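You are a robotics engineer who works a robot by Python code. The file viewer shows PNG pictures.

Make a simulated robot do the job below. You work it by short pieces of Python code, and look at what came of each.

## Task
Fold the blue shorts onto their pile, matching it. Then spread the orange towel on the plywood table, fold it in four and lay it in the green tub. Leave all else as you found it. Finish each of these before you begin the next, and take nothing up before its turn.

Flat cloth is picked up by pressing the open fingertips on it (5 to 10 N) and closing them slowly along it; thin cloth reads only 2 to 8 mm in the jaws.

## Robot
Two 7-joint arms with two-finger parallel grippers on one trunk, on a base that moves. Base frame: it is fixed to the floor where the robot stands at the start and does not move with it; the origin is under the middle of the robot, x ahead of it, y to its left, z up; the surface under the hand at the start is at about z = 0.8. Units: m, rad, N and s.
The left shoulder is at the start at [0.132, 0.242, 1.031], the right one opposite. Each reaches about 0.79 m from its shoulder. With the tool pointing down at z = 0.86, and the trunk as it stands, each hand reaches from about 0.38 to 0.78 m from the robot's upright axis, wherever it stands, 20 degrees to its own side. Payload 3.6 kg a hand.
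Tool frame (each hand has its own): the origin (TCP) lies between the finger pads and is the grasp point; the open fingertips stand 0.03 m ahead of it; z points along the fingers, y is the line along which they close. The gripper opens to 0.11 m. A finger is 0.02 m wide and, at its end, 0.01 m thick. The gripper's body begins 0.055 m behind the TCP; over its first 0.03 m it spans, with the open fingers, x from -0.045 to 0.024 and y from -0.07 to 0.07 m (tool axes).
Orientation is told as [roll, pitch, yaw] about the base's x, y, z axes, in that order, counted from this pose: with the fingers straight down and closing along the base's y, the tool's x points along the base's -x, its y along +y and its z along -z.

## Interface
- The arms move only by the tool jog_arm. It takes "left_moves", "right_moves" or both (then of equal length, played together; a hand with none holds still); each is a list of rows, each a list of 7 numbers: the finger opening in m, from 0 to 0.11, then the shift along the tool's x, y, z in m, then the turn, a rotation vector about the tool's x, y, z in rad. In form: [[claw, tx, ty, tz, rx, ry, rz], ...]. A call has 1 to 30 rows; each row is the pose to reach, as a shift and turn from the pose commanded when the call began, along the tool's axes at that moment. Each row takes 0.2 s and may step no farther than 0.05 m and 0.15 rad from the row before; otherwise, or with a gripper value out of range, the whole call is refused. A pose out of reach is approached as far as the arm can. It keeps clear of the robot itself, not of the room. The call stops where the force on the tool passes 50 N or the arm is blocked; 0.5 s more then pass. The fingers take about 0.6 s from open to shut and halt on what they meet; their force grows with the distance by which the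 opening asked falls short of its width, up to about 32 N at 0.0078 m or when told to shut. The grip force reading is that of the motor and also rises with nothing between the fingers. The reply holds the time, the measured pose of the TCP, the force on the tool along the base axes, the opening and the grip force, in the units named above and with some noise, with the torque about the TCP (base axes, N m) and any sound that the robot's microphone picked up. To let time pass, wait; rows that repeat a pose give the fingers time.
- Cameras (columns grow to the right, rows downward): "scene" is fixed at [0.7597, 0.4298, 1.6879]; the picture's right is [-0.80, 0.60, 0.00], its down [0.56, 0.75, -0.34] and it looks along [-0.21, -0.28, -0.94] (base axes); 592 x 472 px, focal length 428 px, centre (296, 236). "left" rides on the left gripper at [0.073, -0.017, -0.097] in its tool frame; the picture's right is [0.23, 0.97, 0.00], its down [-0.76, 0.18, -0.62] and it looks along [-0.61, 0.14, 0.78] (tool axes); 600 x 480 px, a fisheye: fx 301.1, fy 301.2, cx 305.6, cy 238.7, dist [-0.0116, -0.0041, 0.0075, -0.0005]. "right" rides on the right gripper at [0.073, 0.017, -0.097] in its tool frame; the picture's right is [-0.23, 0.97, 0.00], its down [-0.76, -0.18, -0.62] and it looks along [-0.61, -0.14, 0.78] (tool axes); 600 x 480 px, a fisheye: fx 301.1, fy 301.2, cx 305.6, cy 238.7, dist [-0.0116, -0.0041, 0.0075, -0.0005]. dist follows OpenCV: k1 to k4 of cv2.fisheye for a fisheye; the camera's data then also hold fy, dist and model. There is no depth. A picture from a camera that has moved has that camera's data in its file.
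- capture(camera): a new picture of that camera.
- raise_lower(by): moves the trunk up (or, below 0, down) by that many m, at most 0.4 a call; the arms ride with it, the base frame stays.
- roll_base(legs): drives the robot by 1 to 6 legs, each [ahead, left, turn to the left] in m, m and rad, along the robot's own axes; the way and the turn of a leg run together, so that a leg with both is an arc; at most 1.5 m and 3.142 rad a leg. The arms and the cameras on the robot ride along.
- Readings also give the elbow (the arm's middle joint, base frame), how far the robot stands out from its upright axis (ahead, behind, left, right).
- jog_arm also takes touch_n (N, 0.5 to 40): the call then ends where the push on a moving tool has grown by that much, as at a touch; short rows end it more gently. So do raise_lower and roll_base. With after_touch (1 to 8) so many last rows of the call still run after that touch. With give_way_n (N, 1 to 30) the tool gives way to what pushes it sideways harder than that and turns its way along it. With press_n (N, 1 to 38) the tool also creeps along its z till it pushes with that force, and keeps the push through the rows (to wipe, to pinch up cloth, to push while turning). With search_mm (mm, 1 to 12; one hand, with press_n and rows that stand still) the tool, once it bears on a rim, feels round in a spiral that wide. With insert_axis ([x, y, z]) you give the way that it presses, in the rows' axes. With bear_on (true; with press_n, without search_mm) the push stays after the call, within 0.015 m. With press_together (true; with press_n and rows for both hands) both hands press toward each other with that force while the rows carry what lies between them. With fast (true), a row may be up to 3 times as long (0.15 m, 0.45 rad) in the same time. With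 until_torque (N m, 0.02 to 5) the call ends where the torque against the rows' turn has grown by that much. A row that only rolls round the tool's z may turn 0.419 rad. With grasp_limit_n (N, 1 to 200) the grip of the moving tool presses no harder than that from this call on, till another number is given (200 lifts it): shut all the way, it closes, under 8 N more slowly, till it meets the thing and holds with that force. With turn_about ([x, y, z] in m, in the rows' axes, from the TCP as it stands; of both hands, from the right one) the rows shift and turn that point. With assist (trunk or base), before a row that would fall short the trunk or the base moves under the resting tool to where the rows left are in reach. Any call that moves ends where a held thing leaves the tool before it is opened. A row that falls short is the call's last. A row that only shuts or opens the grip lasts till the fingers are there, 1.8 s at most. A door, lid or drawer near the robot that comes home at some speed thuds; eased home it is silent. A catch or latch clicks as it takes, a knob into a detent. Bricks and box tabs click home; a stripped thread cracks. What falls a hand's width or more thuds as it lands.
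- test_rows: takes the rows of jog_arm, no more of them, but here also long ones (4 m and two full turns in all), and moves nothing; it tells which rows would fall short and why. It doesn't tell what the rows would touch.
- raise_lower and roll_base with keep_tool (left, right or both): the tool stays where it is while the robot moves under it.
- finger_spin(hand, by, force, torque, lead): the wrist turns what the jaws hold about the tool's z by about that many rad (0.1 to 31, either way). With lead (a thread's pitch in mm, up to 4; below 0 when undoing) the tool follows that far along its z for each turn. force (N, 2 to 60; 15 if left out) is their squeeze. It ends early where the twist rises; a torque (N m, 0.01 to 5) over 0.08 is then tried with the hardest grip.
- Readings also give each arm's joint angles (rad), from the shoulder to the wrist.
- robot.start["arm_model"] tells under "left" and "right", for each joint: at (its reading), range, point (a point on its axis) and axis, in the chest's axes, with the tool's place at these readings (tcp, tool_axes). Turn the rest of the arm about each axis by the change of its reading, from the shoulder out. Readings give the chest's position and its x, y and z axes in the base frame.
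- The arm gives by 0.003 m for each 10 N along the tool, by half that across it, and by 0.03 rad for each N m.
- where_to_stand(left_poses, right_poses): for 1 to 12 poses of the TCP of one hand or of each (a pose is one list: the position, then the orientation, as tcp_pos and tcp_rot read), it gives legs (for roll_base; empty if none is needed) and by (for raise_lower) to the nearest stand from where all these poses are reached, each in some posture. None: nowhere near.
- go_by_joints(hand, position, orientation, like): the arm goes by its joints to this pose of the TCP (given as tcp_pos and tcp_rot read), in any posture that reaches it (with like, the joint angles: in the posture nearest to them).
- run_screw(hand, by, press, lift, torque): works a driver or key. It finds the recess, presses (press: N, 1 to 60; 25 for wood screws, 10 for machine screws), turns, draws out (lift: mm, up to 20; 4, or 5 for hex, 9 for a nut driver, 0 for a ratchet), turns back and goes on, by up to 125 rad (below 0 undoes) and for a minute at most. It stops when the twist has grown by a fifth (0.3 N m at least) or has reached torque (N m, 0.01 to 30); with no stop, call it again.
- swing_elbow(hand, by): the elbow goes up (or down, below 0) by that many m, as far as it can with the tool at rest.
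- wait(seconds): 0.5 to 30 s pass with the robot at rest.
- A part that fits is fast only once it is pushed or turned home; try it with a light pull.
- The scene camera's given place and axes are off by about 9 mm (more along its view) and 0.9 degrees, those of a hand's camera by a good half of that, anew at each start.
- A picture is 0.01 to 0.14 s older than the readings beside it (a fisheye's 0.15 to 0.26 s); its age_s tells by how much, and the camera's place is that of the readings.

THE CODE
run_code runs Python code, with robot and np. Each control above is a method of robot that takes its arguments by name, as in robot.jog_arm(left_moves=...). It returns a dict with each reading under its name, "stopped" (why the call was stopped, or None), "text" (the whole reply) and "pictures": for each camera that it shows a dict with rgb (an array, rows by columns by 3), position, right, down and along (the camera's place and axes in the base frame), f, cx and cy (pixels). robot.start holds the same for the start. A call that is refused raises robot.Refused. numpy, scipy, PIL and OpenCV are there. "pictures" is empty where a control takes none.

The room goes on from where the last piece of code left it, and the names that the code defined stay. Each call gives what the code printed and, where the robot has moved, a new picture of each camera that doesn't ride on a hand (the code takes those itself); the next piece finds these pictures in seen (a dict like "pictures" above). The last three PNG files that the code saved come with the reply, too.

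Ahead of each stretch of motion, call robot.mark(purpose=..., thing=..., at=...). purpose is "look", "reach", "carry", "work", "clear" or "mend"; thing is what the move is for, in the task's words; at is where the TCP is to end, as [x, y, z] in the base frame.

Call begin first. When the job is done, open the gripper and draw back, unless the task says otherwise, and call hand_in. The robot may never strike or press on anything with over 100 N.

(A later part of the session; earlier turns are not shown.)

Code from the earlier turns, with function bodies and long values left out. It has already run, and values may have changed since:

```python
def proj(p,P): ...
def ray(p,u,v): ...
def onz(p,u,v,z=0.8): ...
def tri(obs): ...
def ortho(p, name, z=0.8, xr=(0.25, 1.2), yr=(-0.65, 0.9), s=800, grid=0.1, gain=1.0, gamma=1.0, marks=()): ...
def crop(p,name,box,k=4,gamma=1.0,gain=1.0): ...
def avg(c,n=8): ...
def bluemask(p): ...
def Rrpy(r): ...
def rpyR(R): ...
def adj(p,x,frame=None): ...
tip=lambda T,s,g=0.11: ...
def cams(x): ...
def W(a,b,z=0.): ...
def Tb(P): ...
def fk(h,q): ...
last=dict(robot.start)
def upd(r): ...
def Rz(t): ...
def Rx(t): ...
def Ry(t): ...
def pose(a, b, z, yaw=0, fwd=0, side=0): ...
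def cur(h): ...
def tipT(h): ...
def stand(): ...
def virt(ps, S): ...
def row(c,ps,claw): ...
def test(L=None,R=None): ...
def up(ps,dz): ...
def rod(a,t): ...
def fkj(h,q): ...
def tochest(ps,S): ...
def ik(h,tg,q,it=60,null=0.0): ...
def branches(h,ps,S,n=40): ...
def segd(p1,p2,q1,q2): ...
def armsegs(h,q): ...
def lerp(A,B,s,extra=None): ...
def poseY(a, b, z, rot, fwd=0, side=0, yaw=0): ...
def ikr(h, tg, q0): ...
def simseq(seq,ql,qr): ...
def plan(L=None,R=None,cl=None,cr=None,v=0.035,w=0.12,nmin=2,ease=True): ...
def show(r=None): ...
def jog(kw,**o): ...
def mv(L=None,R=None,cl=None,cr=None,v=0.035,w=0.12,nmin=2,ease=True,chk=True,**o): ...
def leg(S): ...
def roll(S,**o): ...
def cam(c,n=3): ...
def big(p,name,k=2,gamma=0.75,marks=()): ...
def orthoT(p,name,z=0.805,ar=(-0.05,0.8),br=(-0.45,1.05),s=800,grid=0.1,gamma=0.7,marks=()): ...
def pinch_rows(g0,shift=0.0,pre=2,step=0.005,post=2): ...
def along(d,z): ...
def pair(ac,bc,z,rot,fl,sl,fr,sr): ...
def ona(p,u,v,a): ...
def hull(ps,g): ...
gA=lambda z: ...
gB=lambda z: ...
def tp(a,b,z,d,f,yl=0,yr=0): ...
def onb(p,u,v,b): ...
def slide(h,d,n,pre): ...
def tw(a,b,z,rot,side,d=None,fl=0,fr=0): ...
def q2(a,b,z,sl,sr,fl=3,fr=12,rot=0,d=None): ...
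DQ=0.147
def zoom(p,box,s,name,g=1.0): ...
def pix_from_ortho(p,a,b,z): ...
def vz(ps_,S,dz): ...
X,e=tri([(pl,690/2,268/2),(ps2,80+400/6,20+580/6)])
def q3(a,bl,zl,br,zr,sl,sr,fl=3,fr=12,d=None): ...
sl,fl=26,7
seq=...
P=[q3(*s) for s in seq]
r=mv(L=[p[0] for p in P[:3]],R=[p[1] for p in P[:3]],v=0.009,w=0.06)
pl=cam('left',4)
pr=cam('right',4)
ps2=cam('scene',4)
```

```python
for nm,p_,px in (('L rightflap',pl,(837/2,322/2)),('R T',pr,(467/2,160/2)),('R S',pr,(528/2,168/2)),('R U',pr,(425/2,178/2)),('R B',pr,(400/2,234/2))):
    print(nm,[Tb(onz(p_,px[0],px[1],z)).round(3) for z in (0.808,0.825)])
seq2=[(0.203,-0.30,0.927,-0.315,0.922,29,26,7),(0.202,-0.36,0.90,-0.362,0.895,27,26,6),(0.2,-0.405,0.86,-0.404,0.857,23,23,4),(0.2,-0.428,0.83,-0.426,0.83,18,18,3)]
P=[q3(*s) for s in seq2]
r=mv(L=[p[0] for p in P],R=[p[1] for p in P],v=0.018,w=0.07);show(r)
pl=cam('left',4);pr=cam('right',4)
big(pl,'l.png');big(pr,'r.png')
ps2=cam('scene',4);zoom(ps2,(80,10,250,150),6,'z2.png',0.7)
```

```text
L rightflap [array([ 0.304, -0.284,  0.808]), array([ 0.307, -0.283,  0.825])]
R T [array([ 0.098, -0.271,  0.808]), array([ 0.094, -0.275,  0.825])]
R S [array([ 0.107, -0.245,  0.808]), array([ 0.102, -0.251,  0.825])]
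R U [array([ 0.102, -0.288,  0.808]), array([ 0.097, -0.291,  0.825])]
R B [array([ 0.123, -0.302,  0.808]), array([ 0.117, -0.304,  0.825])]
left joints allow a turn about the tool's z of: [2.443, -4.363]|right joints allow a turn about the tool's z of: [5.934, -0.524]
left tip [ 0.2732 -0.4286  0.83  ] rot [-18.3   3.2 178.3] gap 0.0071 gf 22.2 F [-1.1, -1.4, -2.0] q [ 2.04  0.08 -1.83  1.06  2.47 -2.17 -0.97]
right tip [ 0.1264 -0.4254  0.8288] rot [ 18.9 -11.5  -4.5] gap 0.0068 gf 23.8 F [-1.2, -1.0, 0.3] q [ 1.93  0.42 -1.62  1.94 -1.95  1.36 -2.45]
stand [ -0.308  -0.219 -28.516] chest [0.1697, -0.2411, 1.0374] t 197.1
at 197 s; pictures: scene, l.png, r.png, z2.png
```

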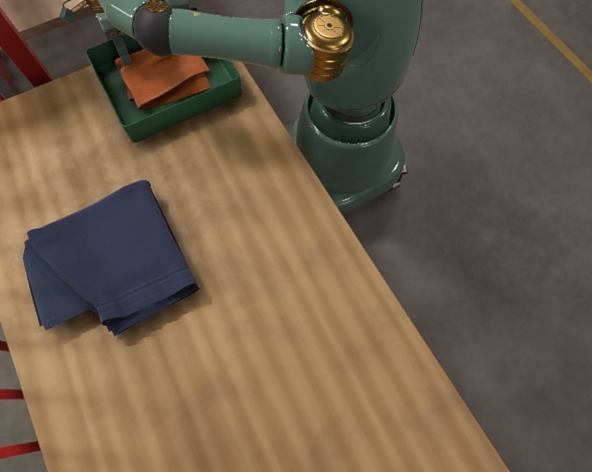

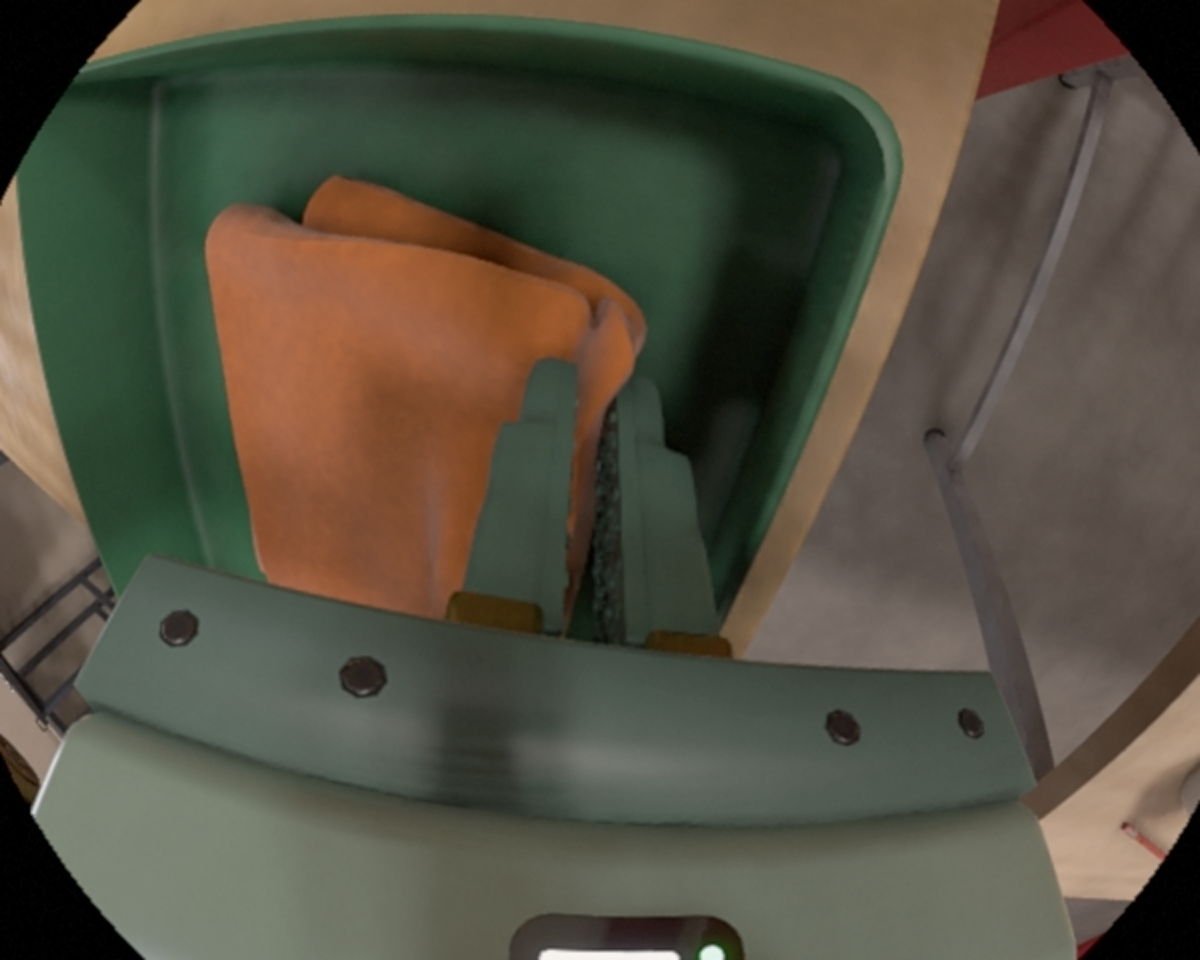

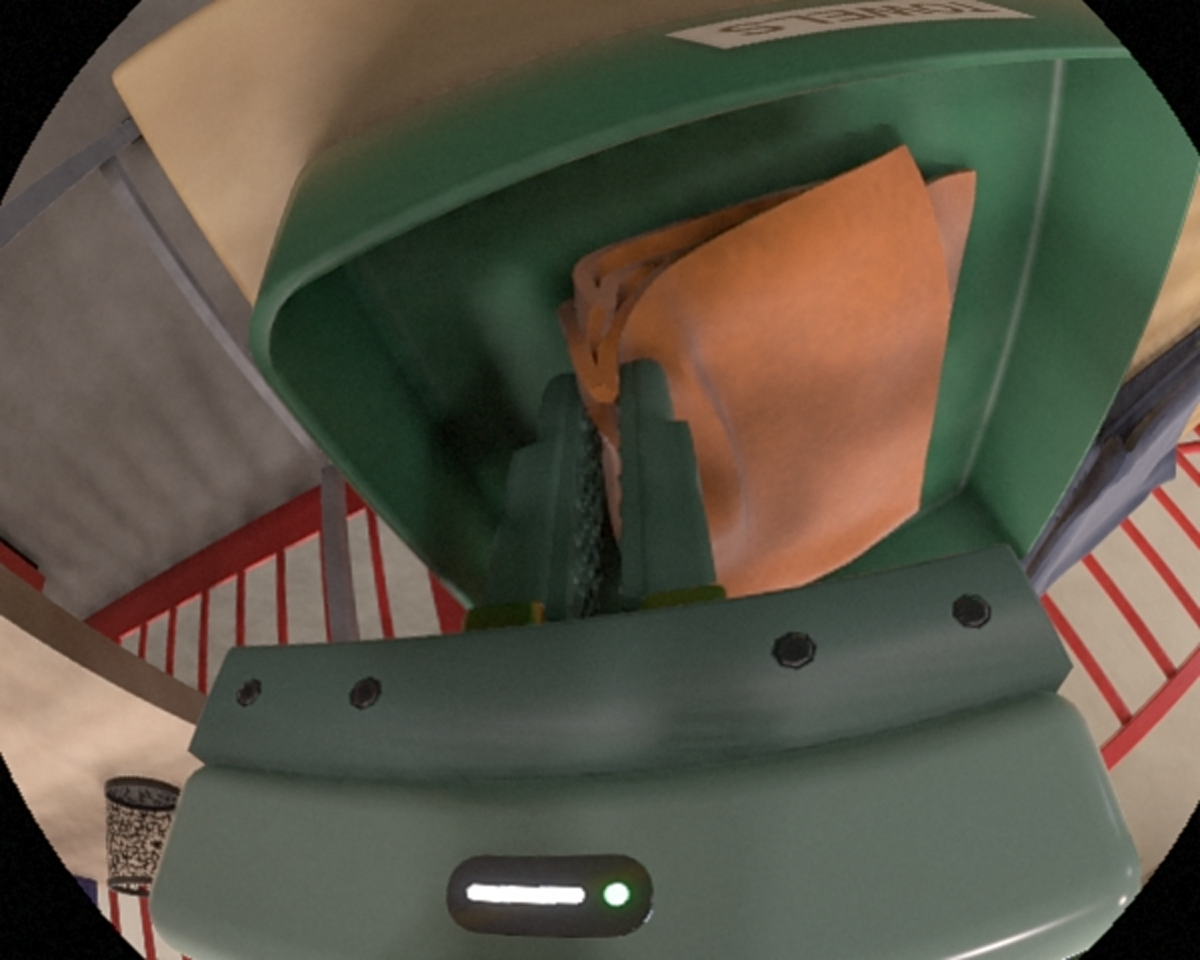

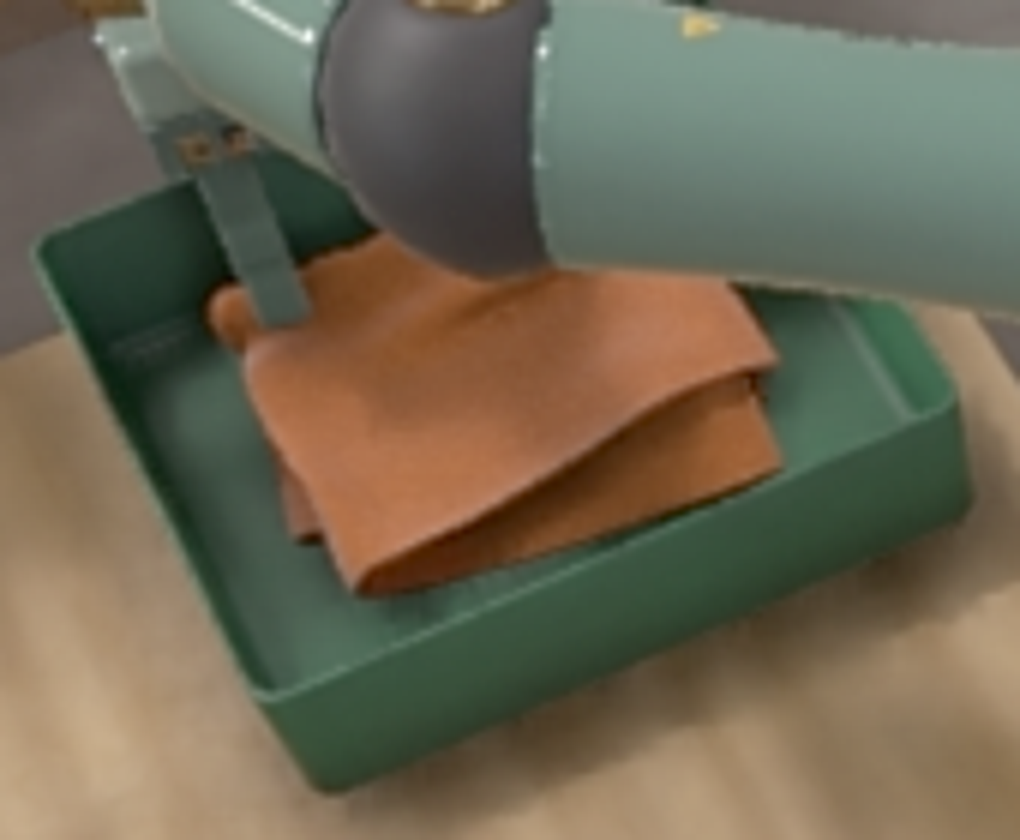

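```python
ps2=cam('scene',8);pl=cam('left',6);pr=cam('right',6)
for nm,o in (('T',[(pr,905/2,147/2),(ps2,80+778/6,10+362/6)]),('S',[(pr,975/2,172/2),(ps2,80+780/6,10+466/6)]),('far left flap',[(pl,215/2,218/2),(ps2,80+358/6,10+590/6)]),('far right flap',[(pl,336/2,178/2),(ps2,80+295/6,10+541/6)])):
    X,e=tri(o);print(nm,Tb(X).round(3),e)
zoom(pr,(260,50,510,220),5,'z1.png',0.6)
zoom(ps2,(105,45,225,120),10,'z2.png',0.6)
zoom(pl,(90,70,340,220),5,'z3.png',0.6)
```

```text
T [ 0.092 -0.319  0.815] [array([ 0.3, -1.6]), array([-0.4, -0. ])]
S [ 0.112 -0.275  0.808] [array([ 0.2, -0.6]), array([-0.2, -0. ])]
far left flap [ 0.293 -0.288  0.823] [array([-0. ,  4.1]), array([-0.9,  0.7])]
far right flap [ 0.308 -0.333  0.811] [array([-0.3,  6.2]), array([-1.3,  0.8])]
at 197 s; pictures: z1.png, z2.png, z3.png
```

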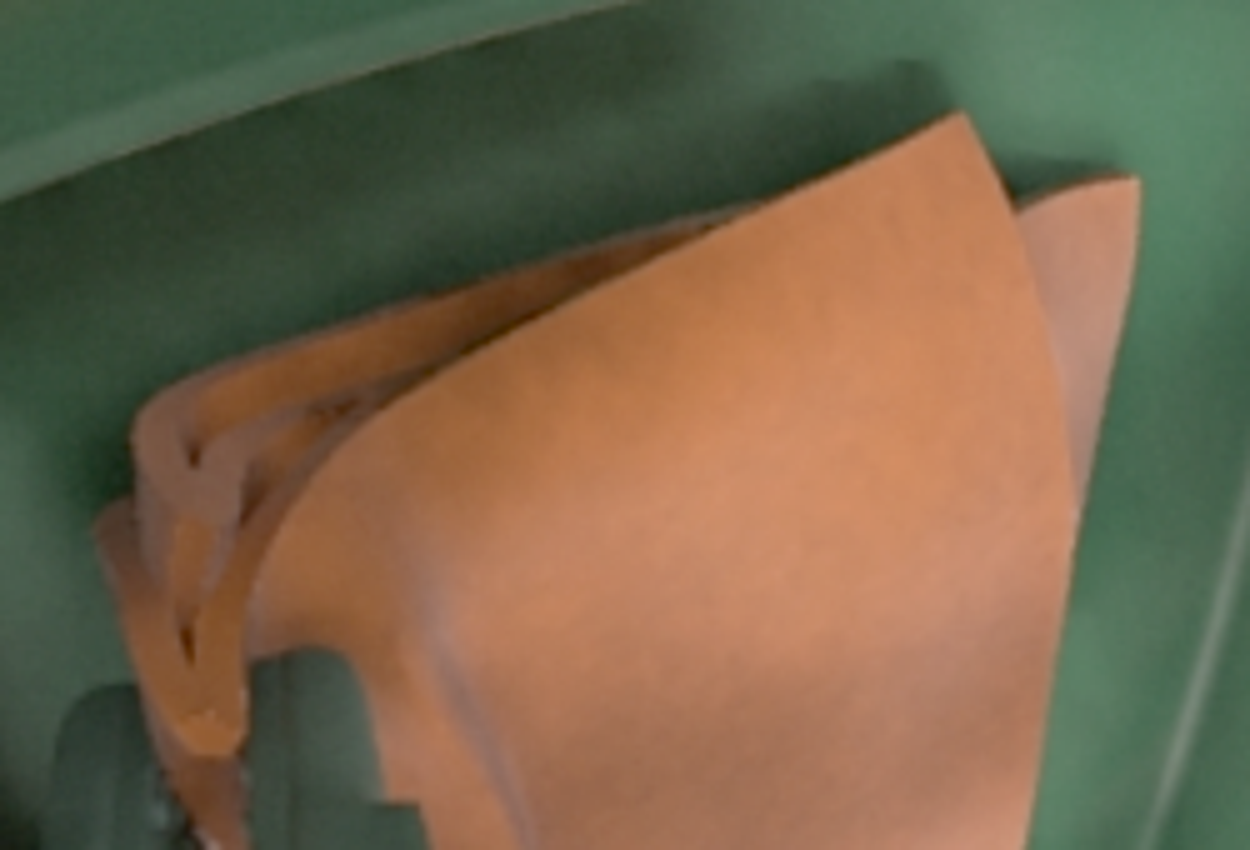

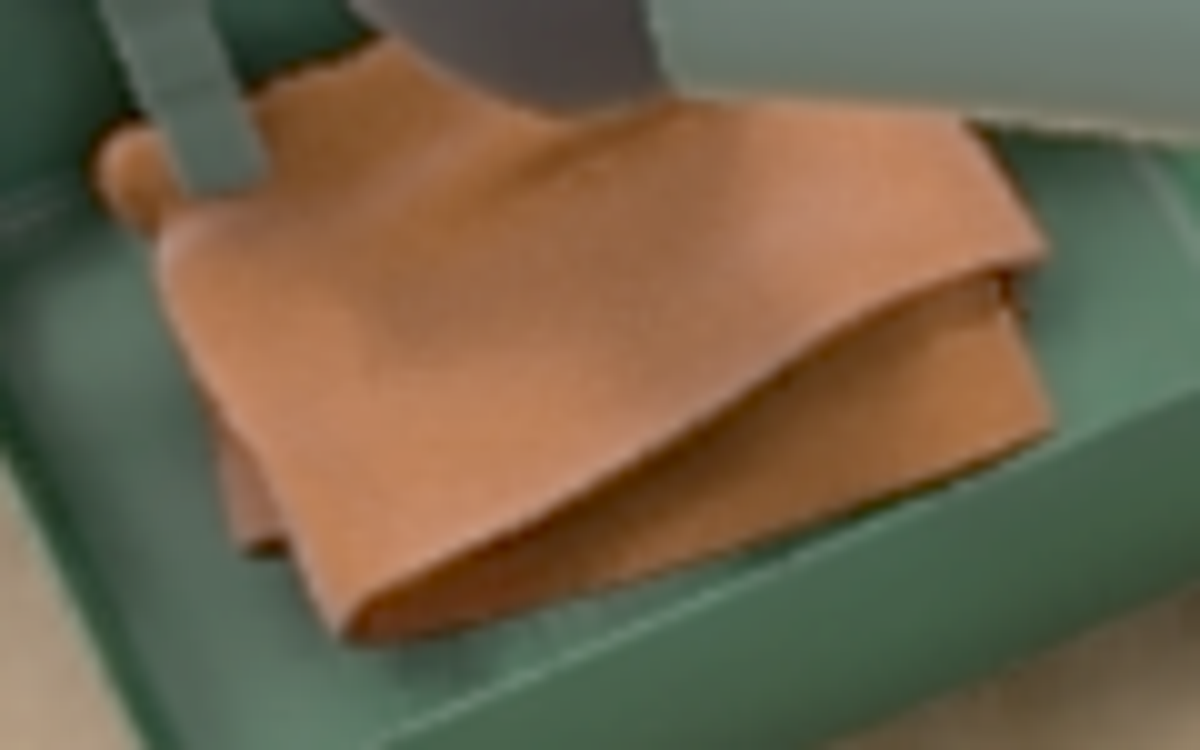

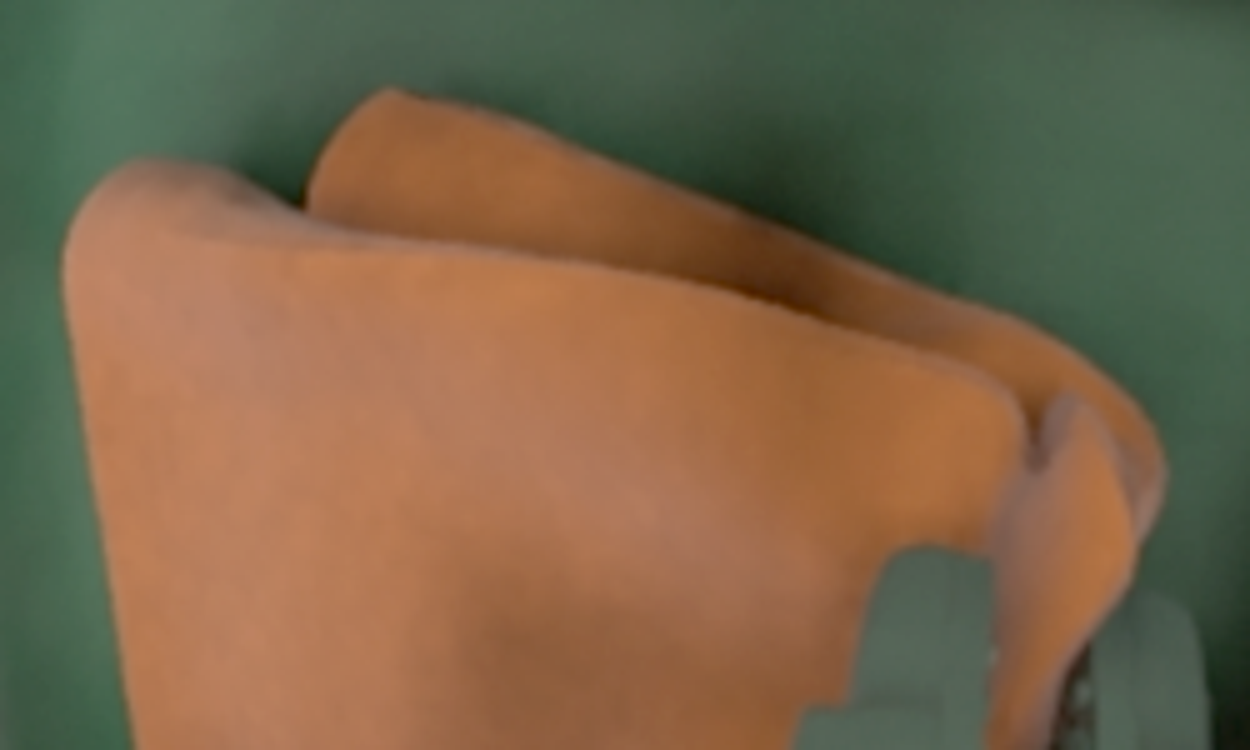

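```python
import linecache
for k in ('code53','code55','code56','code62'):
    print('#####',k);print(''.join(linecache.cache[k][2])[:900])
Lw=[poseY(0.273,-0.422,0.834,0,3,18,yaw=-180),poseY(0.275,-0.428,0.89,0,3,13,yaw=-180),poseY(0.30,-0.33,0.96,35,3,0,yaw=-180),poseY(0.31,-0.22,0.99,80,0,0,yaw=-180)]
Rw=[poseY(0.126,-0.42,0.833,0,12,18),poseY(0.123,-0.426,0.888,0,10,13),poseY(0.125,-0.37,0.915,-45,5,0),poseY(0.13,-0.29,0.87,-90)]
L5=[Lw[-1],Lw[-1],poseY(0.22,-0.2,1.0,-60),poseY(0.12,-0.28,0.93,-20,5),poseY(0.10,-0.347,0.81,0,10)]
R5=[poseY(0.13,-0.29,0.81,-90),poseY(0.125,-0.34,0.90,-130),poseY(0.12,-0.43,0.945,-200),poseY(0.12,-0.51,0.93,-270),poseY(0.12,-0.51,0.93,-270)]
print(test(Lw,Rw))
print(test(Lw+L5,Rw+R5))
```

```text
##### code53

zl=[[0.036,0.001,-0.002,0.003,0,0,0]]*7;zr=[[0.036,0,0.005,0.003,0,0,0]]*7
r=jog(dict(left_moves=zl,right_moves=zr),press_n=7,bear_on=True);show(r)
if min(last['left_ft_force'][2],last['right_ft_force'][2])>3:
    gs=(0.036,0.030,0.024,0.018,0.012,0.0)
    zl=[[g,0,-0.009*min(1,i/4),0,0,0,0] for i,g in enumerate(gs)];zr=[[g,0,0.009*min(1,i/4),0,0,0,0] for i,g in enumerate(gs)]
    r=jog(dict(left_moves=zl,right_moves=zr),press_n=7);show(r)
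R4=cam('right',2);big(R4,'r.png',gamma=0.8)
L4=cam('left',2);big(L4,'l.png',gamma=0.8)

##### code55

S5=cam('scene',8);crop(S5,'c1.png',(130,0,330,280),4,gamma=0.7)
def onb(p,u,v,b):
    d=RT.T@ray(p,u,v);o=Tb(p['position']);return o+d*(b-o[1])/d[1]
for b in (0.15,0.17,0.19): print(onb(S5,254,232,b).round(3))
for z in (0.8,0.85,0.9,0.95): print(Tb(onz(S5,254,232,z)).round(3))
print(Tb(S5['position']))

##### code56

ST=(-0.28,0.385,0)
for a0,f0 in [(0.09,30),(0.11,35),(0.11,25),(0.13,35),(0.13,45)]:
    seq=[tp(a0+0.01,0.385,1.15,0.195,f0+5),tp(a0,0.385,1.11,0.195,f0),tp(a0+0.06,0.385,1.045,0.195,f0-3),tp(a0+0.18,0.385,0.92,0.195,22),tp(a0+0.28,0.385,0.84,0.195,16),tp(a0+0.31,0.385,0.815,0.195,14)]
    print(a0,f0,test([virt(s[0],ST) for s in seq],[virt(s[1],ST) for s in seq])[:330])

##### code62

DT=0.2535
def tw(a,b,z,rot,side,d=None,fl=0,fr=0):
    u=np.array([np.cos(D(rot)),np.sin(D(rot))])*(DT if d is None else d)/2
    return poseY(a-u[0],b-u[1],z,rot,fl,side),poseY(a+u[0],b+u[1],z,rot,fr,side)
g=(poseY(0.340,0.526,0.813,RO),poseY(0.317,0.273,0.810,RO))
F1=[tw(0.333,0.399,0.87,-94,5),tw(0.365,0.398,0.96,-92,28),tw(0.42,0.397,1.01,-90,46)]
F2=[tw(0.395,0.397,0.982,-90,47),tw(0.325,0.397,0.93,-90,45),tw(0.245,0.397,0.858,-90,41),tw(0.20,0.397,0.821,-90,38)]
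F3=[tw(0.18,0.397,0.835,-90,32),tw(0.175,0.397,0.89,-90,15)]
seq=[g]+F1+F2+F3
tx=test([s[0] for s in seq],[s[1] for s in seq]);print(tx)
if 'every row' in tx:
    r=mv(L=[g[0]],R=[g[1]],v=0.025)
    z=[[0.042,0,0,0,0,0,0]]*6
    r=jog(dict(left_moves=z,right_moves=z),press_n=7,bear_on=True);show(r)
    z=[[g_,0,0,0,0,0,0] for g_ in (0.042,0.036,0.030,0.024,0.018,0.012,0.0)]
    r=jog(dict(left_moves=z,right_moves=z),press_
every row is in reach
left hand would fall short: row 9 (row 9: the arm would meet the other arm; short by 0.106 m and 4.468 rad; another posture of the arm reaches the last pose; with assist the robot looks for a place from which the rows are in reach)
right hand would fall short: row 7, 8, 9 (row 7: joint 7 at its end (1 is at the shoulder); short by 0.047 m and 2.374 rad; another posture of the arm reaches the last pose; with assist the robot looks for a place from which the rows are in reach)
at 197 s; pictures: scene
```

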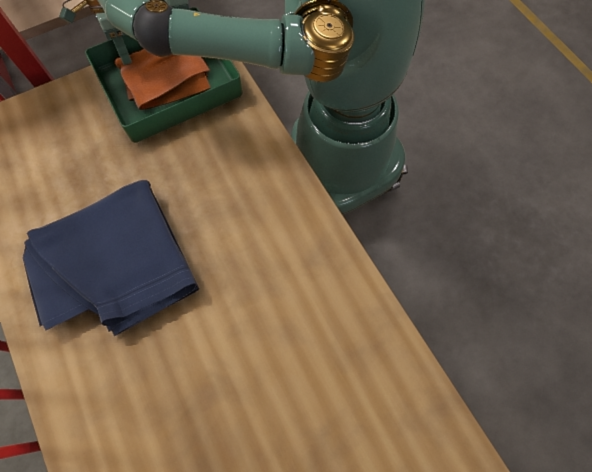

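```python
def unwrap(rows):
    out=[];pv=np.zeros(3)
    for q in rows:
        r=np.array(q[4:]);n=np.linalg.norm(r)
        c=[r] if n<1e-6 else [r,r-2*np.pi*r/n]
        r=min(c,key=lambda x:np.linalg.norm(x-pv));pv=r
        out.append(list(q[:4])+[float(x) for x in r])
    return out
def test(L=None,R=None):
    kw={}
    if L: kw['left_moves']=unwrap([row(cur('left'),p,0.05) for p in L])
    if R: kw['right_moves']=unwrap([row(cur('right'),p,0.05) for p in R])
    return robot.test_rows(**kw)['text']
for lU in (poseY(0.10,-0.347,0.81,0,10),poseY(0.10,-0.347,0.81,0,0),poseY(0.10,-0.347,0.81,0,0,-12)):
    L5=[Lw[-1],Lw[-1],poseY(0.22,-0.2,1.0,-60),poseY(0.12,-0.28,0.93,-20,0),lU]
    print(test(Lw+L5,Rw+R5))
L5=[Lw[-1],Lw[-1],poseY(0.22,-0.2,1.0,-130),poseY(0.12,-0.28,0.93,-160,0),poseY(0.10,-0.347,0.81,0,5,yaw=-180)]
print(test(Lw+L5,Rw+R5))
```

```text
every row is in reach
every row is in reach
every row is in reach
every row is in reach
at 197 s; pictures: scene
```

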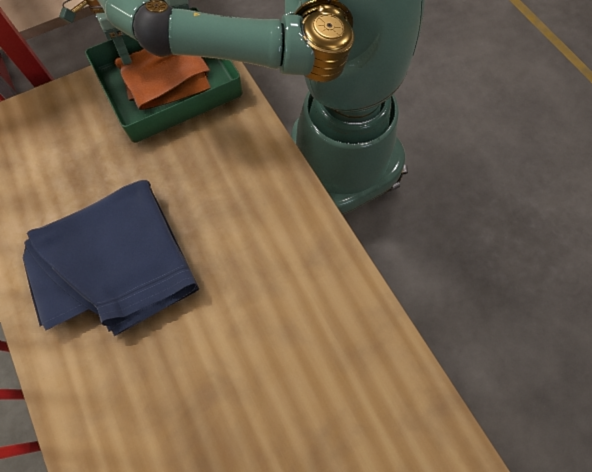

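```python
robot.mark(purpose='mend',thing='orange towel',at=[float(x) for x in poseY(0.13,-0.29,0.81,-90)[0]])
r=mv(L=Lw[:1],R=Rw[:1],cl=0.02,cr=0.02,v=0.01,nmin=3,ease=False)
r=mv(L=Lw[1:],R=Rw[1:],cl=[0.028,0.036,0.036],cr=[0.028,0.028,0.028],v=0.032,w=0.135);show(r)
pl=cam('left',4);pr=cam('right',4);ps2=cam('scene',6)
big(pl,'l.png');big(pr,'r.png')
orthoT(pr,'o1.png',z=0.81,ar=(0.04,0.34),br=(-0.48,-0.22),s=3000,grid=0.02,gamma=0.6)
```

```text
left joints allow a turn about the tool's z of: [2.443, -4.363]|right joints allow a turn about the tool's z of: [5.934, -0.524]
left joints allow a turn about the tool's z of: [3.665, -3.142]|right joints allow a turn about the tool's z of: [4.363, -1.92]
left tip [ 0.3109 -0.219   0.9897] rot [ -0.3  -0.3 -99.7] gap 0.0357 gf 0.0 F [-0.5, -0.8, -1.5] q [ 2.62  0.84 -2.04  1.62  2.72 -2.02  0.12]
right tip [ 0.1295 -0.2891  0.8698] rot [  0.2  -0.1 -89.9] gap 0.0285 gf 0.0 F [-0.4, 0.0, 0.1] q [ 2.08 -0.22 -1.57  1.46 -1.98  1.89 -0.99]
stand [ -0.308  -0.219 -28.516] chest [0.1696, -0.2409, 1.0377] t 202.9
at 203 s; pictures: scene, l.png, r.png, o1.png
```

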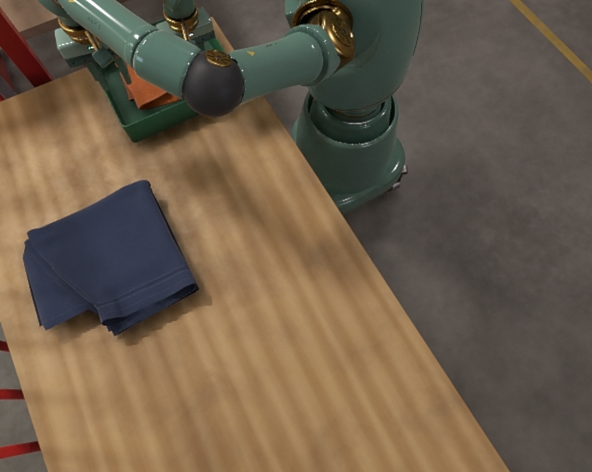

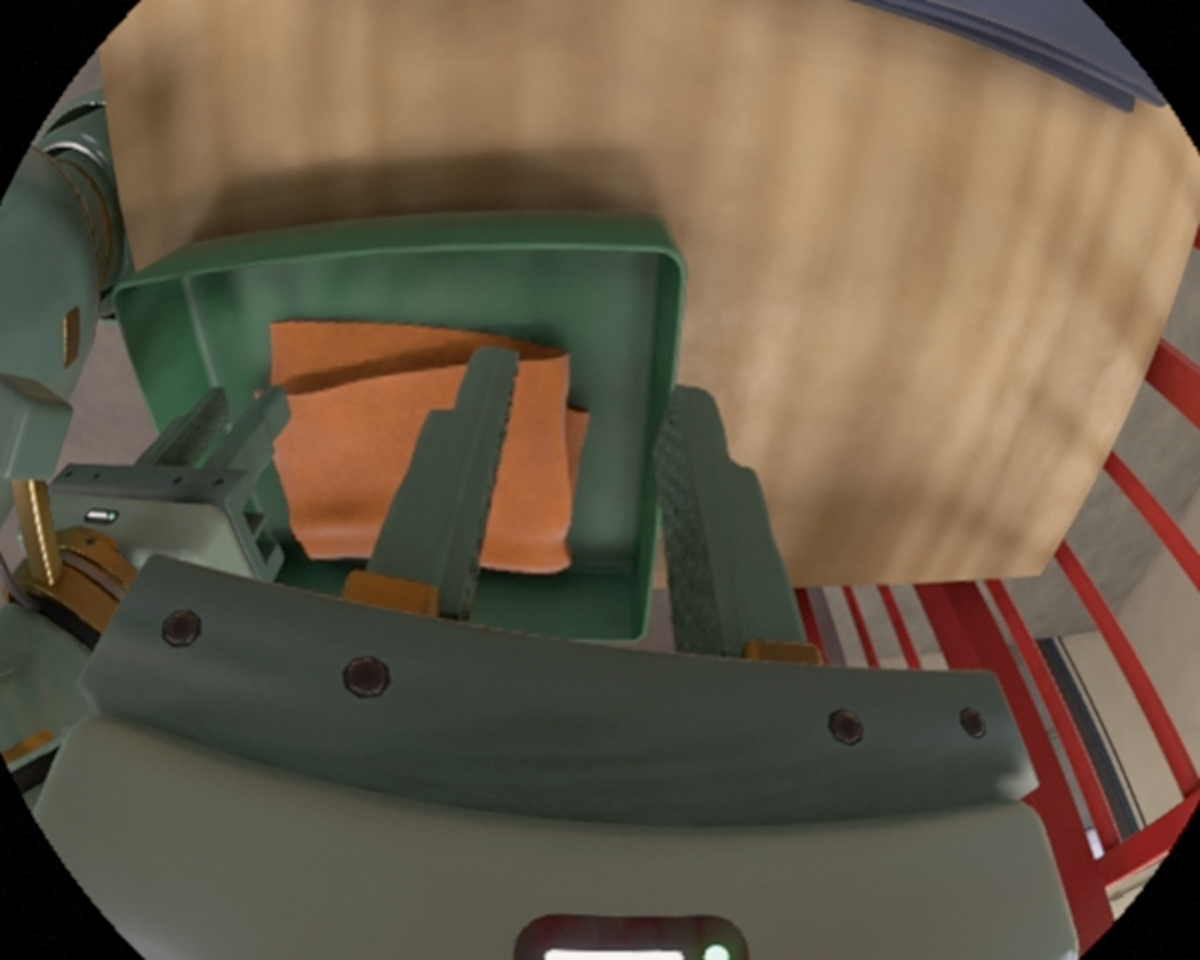

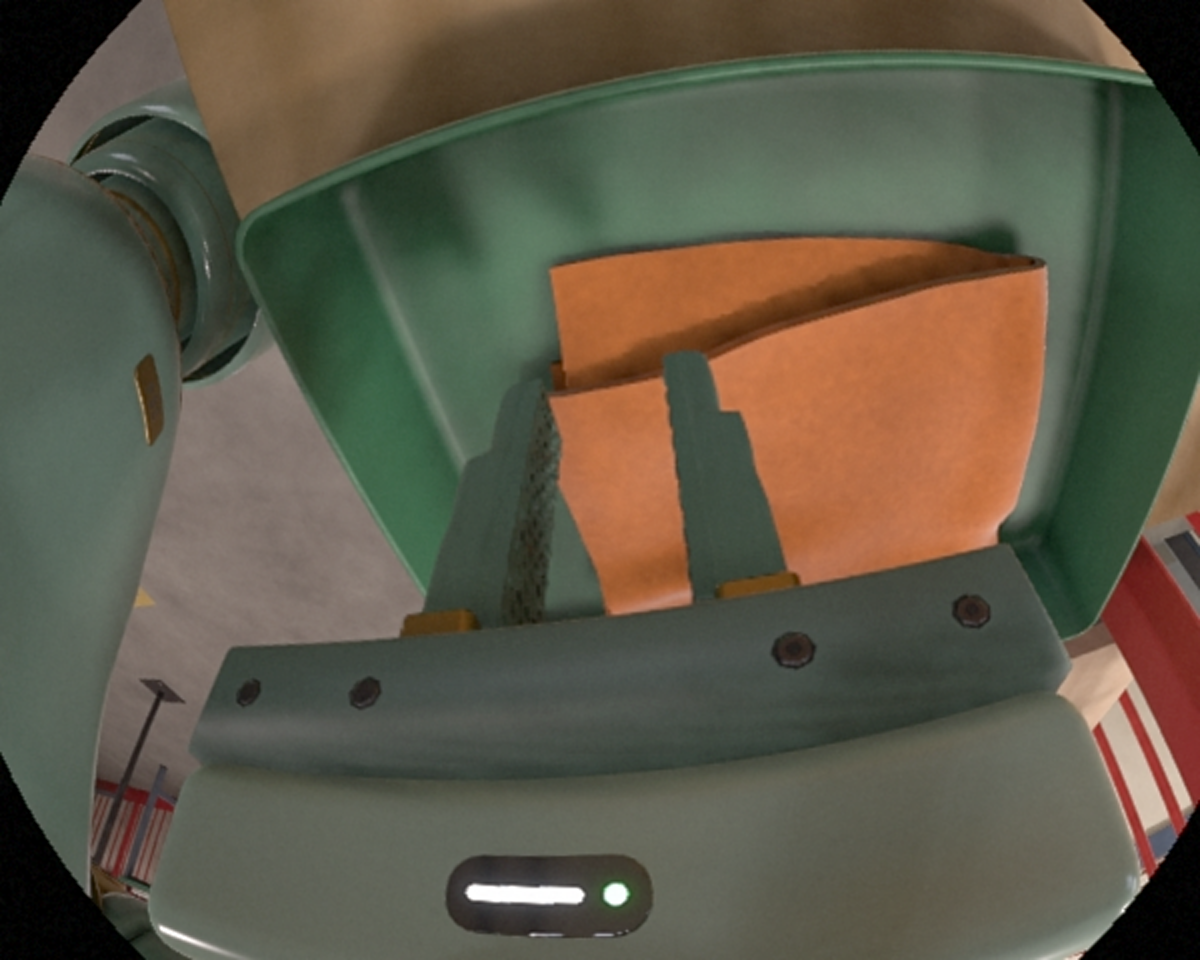

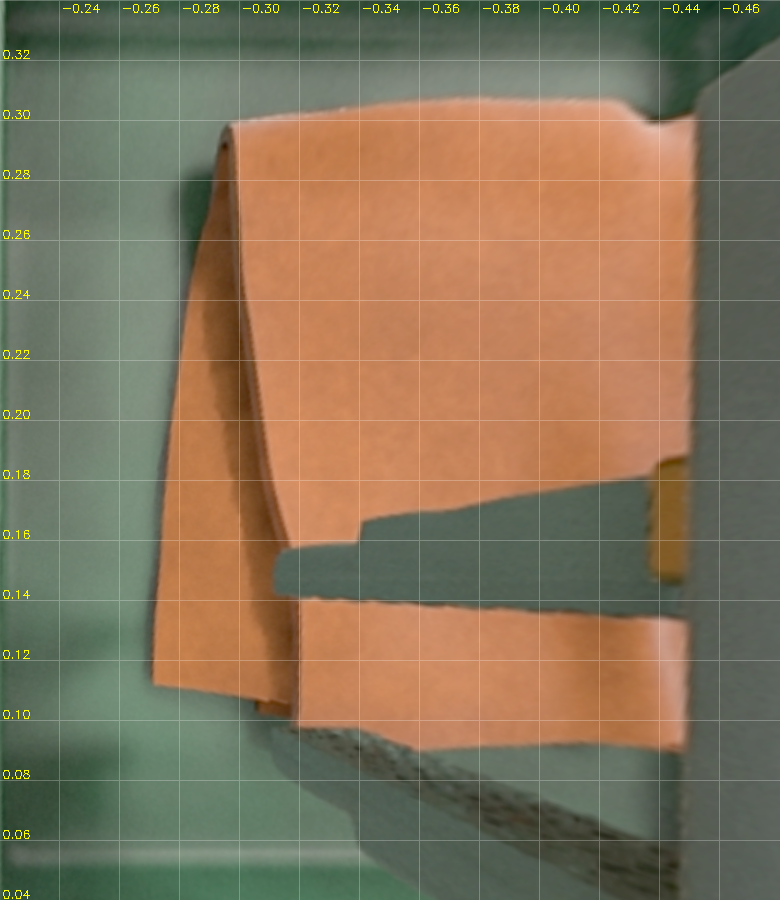

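```python
r=mv(R=[poseY(0.1315,-0.286,0.816,-90)],v=0.025);show(r)
r=jog(dict(right_moves=[[0.028,0,0,0,0,0,0]]*6),press_n=7,bear_on=True);show(r)
if last['right_ft_force'][2]>3:
    r=jog(dict(right_moves=[[g,0,0,0,0,0,0] for g in (0.023,0.018,0.012,0.0)]),press_n=7);show(r)
pr=cam('right',3);big(pr,'r.png');big(cam('left',3),'l.png')
```

```text
right joints allow a turn about the tool's z of: [4.363, -2.094]
left tip [ 0.3111 -0.219   0.9895] rot [ -0.3  -0.3 -99.8] gap 0.0357 gf 0.0 F [-0.5, -0.8, -1.6] q [ 2.62  0.84 -2.04  1.62  2.72 -2.03  0.12]
right tip [ 0.1318 -0.287   0.8155] rot [  0.2  -0.1 -89.8] gap 0.0285 gf 0.1 F [-0.4, 0.0, 0.3] q [ 1.98 -0.24 -1.64  1.46 -2.04  1.79 -0.93]
stand [ -0.308  -0.219 -28.516] chest [0.1697, -0.2408, 1.0377] t 204.6
right joints allow a turn about the tool's z of: [4.363, -2.094]
left tip [ 0.3108 -0.2189  0.9897] rot [ -0.3  -0.3 -99.8] gap 0.0357 gf 0.1 F [-0.7, -0.8, -1.7] q [ 2.62  0.84 -2.04  1.62  2.72 -2.03  0.12]
right tip [ 0.1319 -0.2872  0.8053] rot [  0.3  -0.1 -89.8] gap 0.0285 gf 0.1 F [-1.1, -0.2, 5.9] q [ 1.96 -0.24 -1.66  1.46 -2.04  1.78 -0.92]
stand [ -0.308  -0.219 -28.516] chest [0.1694, -0.2407, 1.0378] t 206.0
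right joints allow a turn about the tool's z of: [4.363, -2.094]
left tip [ 0.3107 -0.2189  0.9898] rot [ -0.3  -0.3 -99.8] gap 0.0357 gf 0.1 F [-0.6, -0.8, -1.7] q [ 2.62  0.84 -2.04  1.62  2.72 -2.03  0.12]
right tip [ 0.1319 -0.287   0.8058] rot [  0.    0.1 -89.9] gap 0.0074 gf 19.8 F [-1.0, 0.1, 7.6] q [ 1.96 -0.24 -1.66  1.46 -2.04  1.78 -0.93]
stand [ -0.308  -0.219 -28.516] chest [0.1692, -0.2407, 1.0377] t 207.8
at 208 s; pictures: scene, r.png, l.png
```

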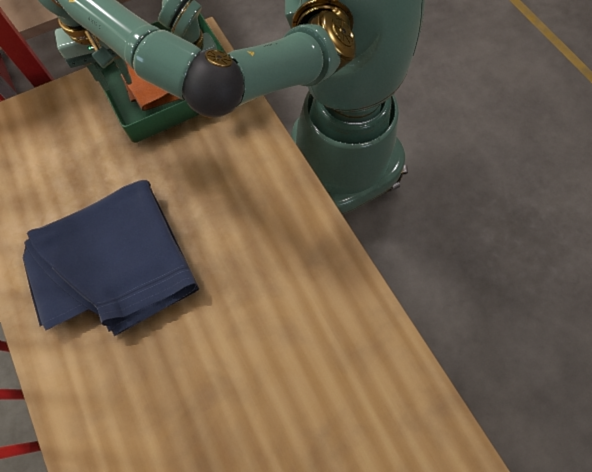

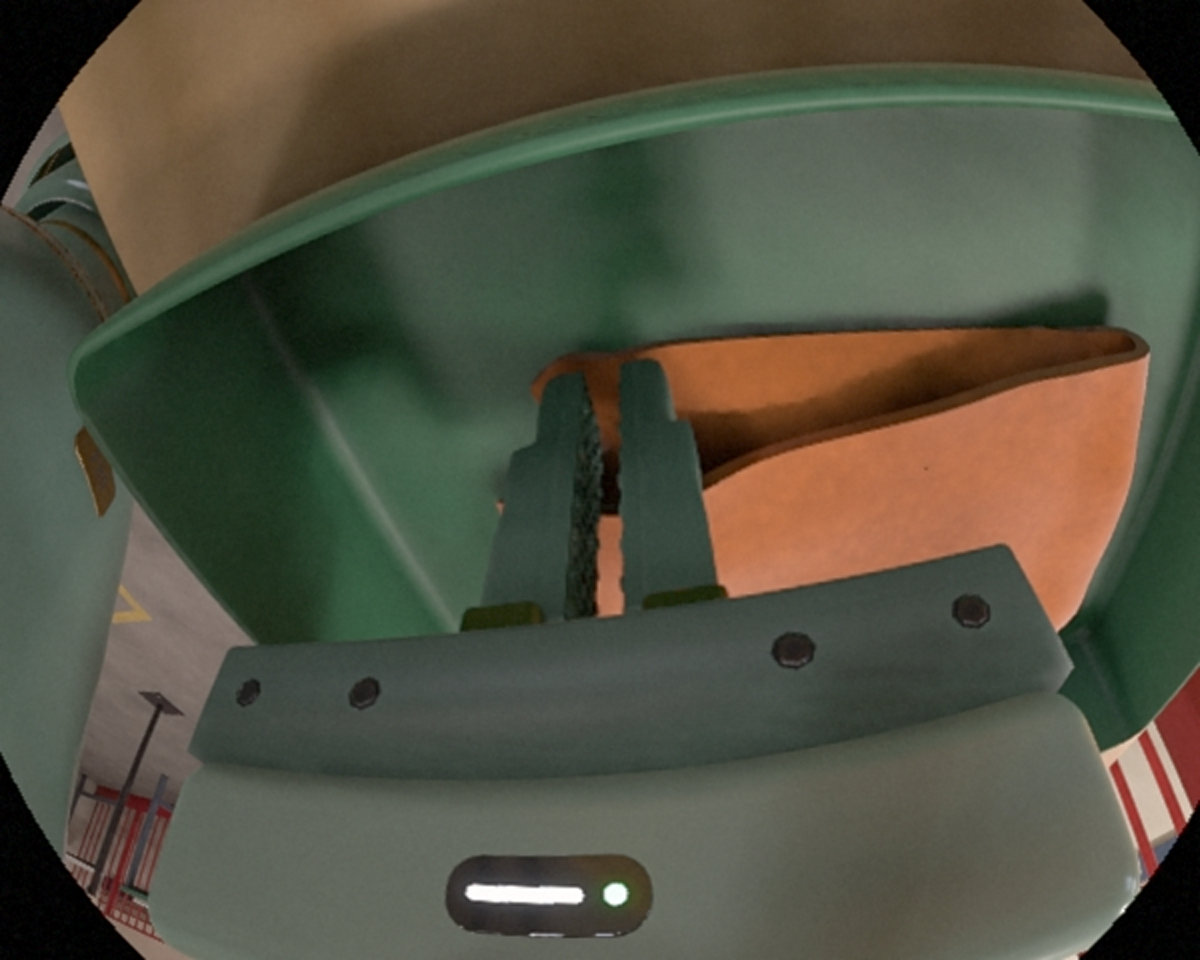

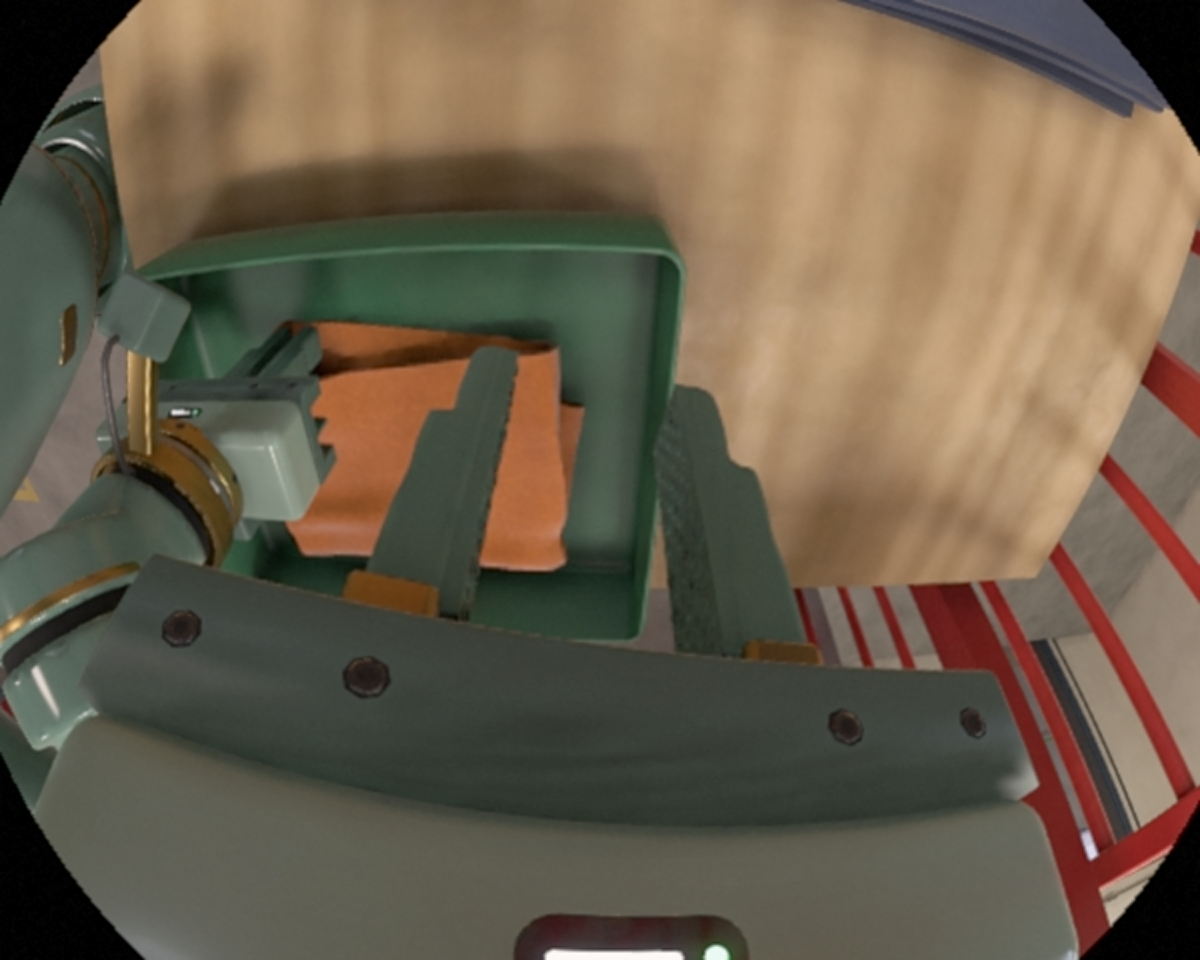

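```python
r=robot.capture(camera='right');print(r['text'][:600])
pr=cam('right',6);zoom(pr,(240,150,380,280),8,'z1.png',0.55)
```

```text
taken
at 208 s; pictures: z1.png
```

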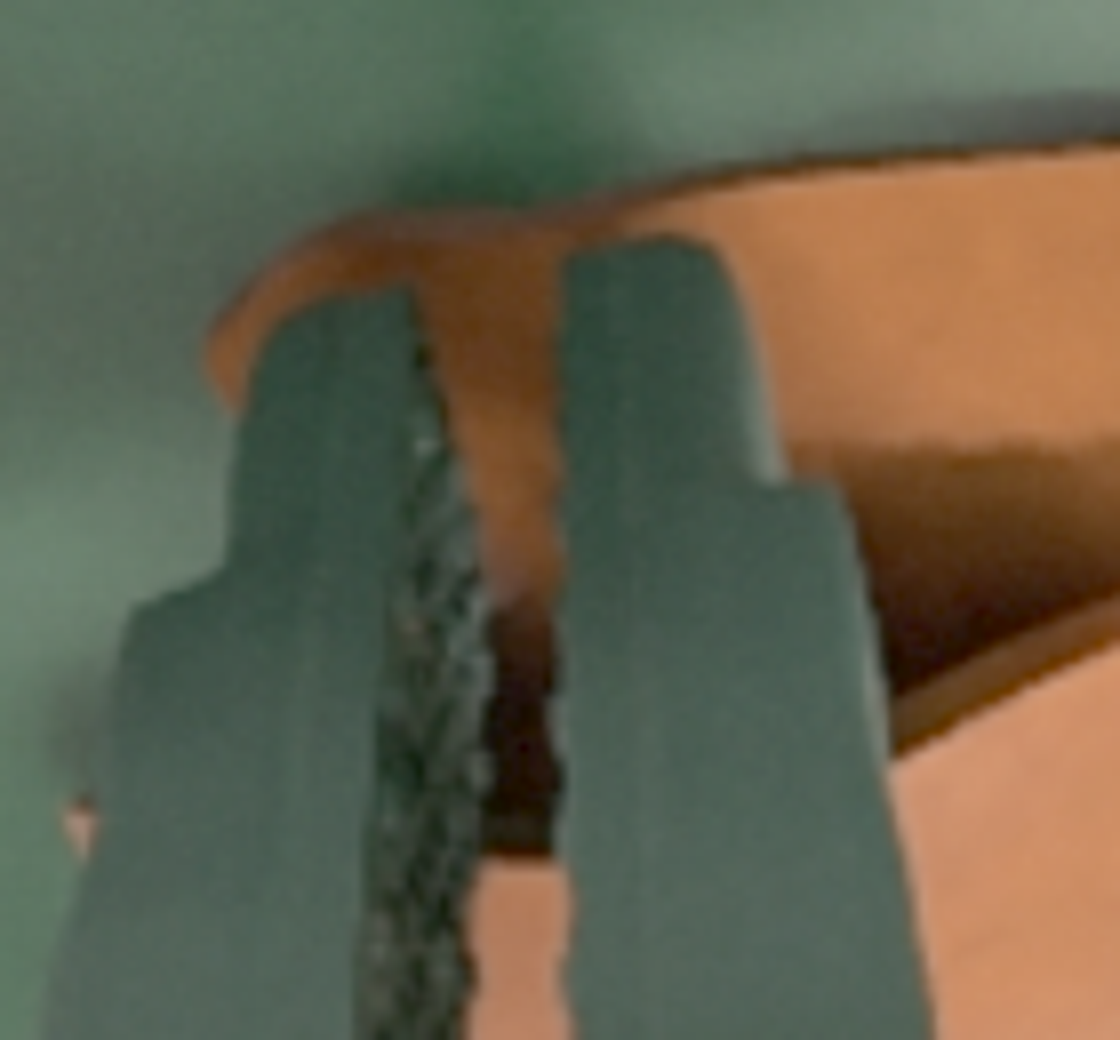

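```python
r=mv(R=[poseY(0.131,-0.296,0.84,-95)],v=0.015);show(r)
pr=cam('right',3);big(pr,'r.png');zoom(pr,(220,120,400,280),6,'z1.png',0.55)
```

```text
right joints allow a turn about the tool's z of: [4.189, -2.094]
left tip [ 0.3111 -0.2189  0.9897] rot [ -0.3  -0.3 -99.8] gap 0.0357 gf 0.1 F [-0.7, -1.0, -1.7] q [ 2.62  0.84 -2.04  1.62  2.72 -2.03  0.12]
right tip [ 0.1311 -0.2959  0.8378] rot [  0.1   0.1 -95. ] gap 0.0047 gf 9.3 F [0.0, 0.0, 0.0] q [ 2.02 -0.21 -1.61  1.48 -2.01  1.83 -0.87]
stand [ -0.308  -0.219 -28.516] chest [0.1697, -0.2408, 1.0377] t 208.9
at 209 s; pictures: scene, r.png, z1.png
```

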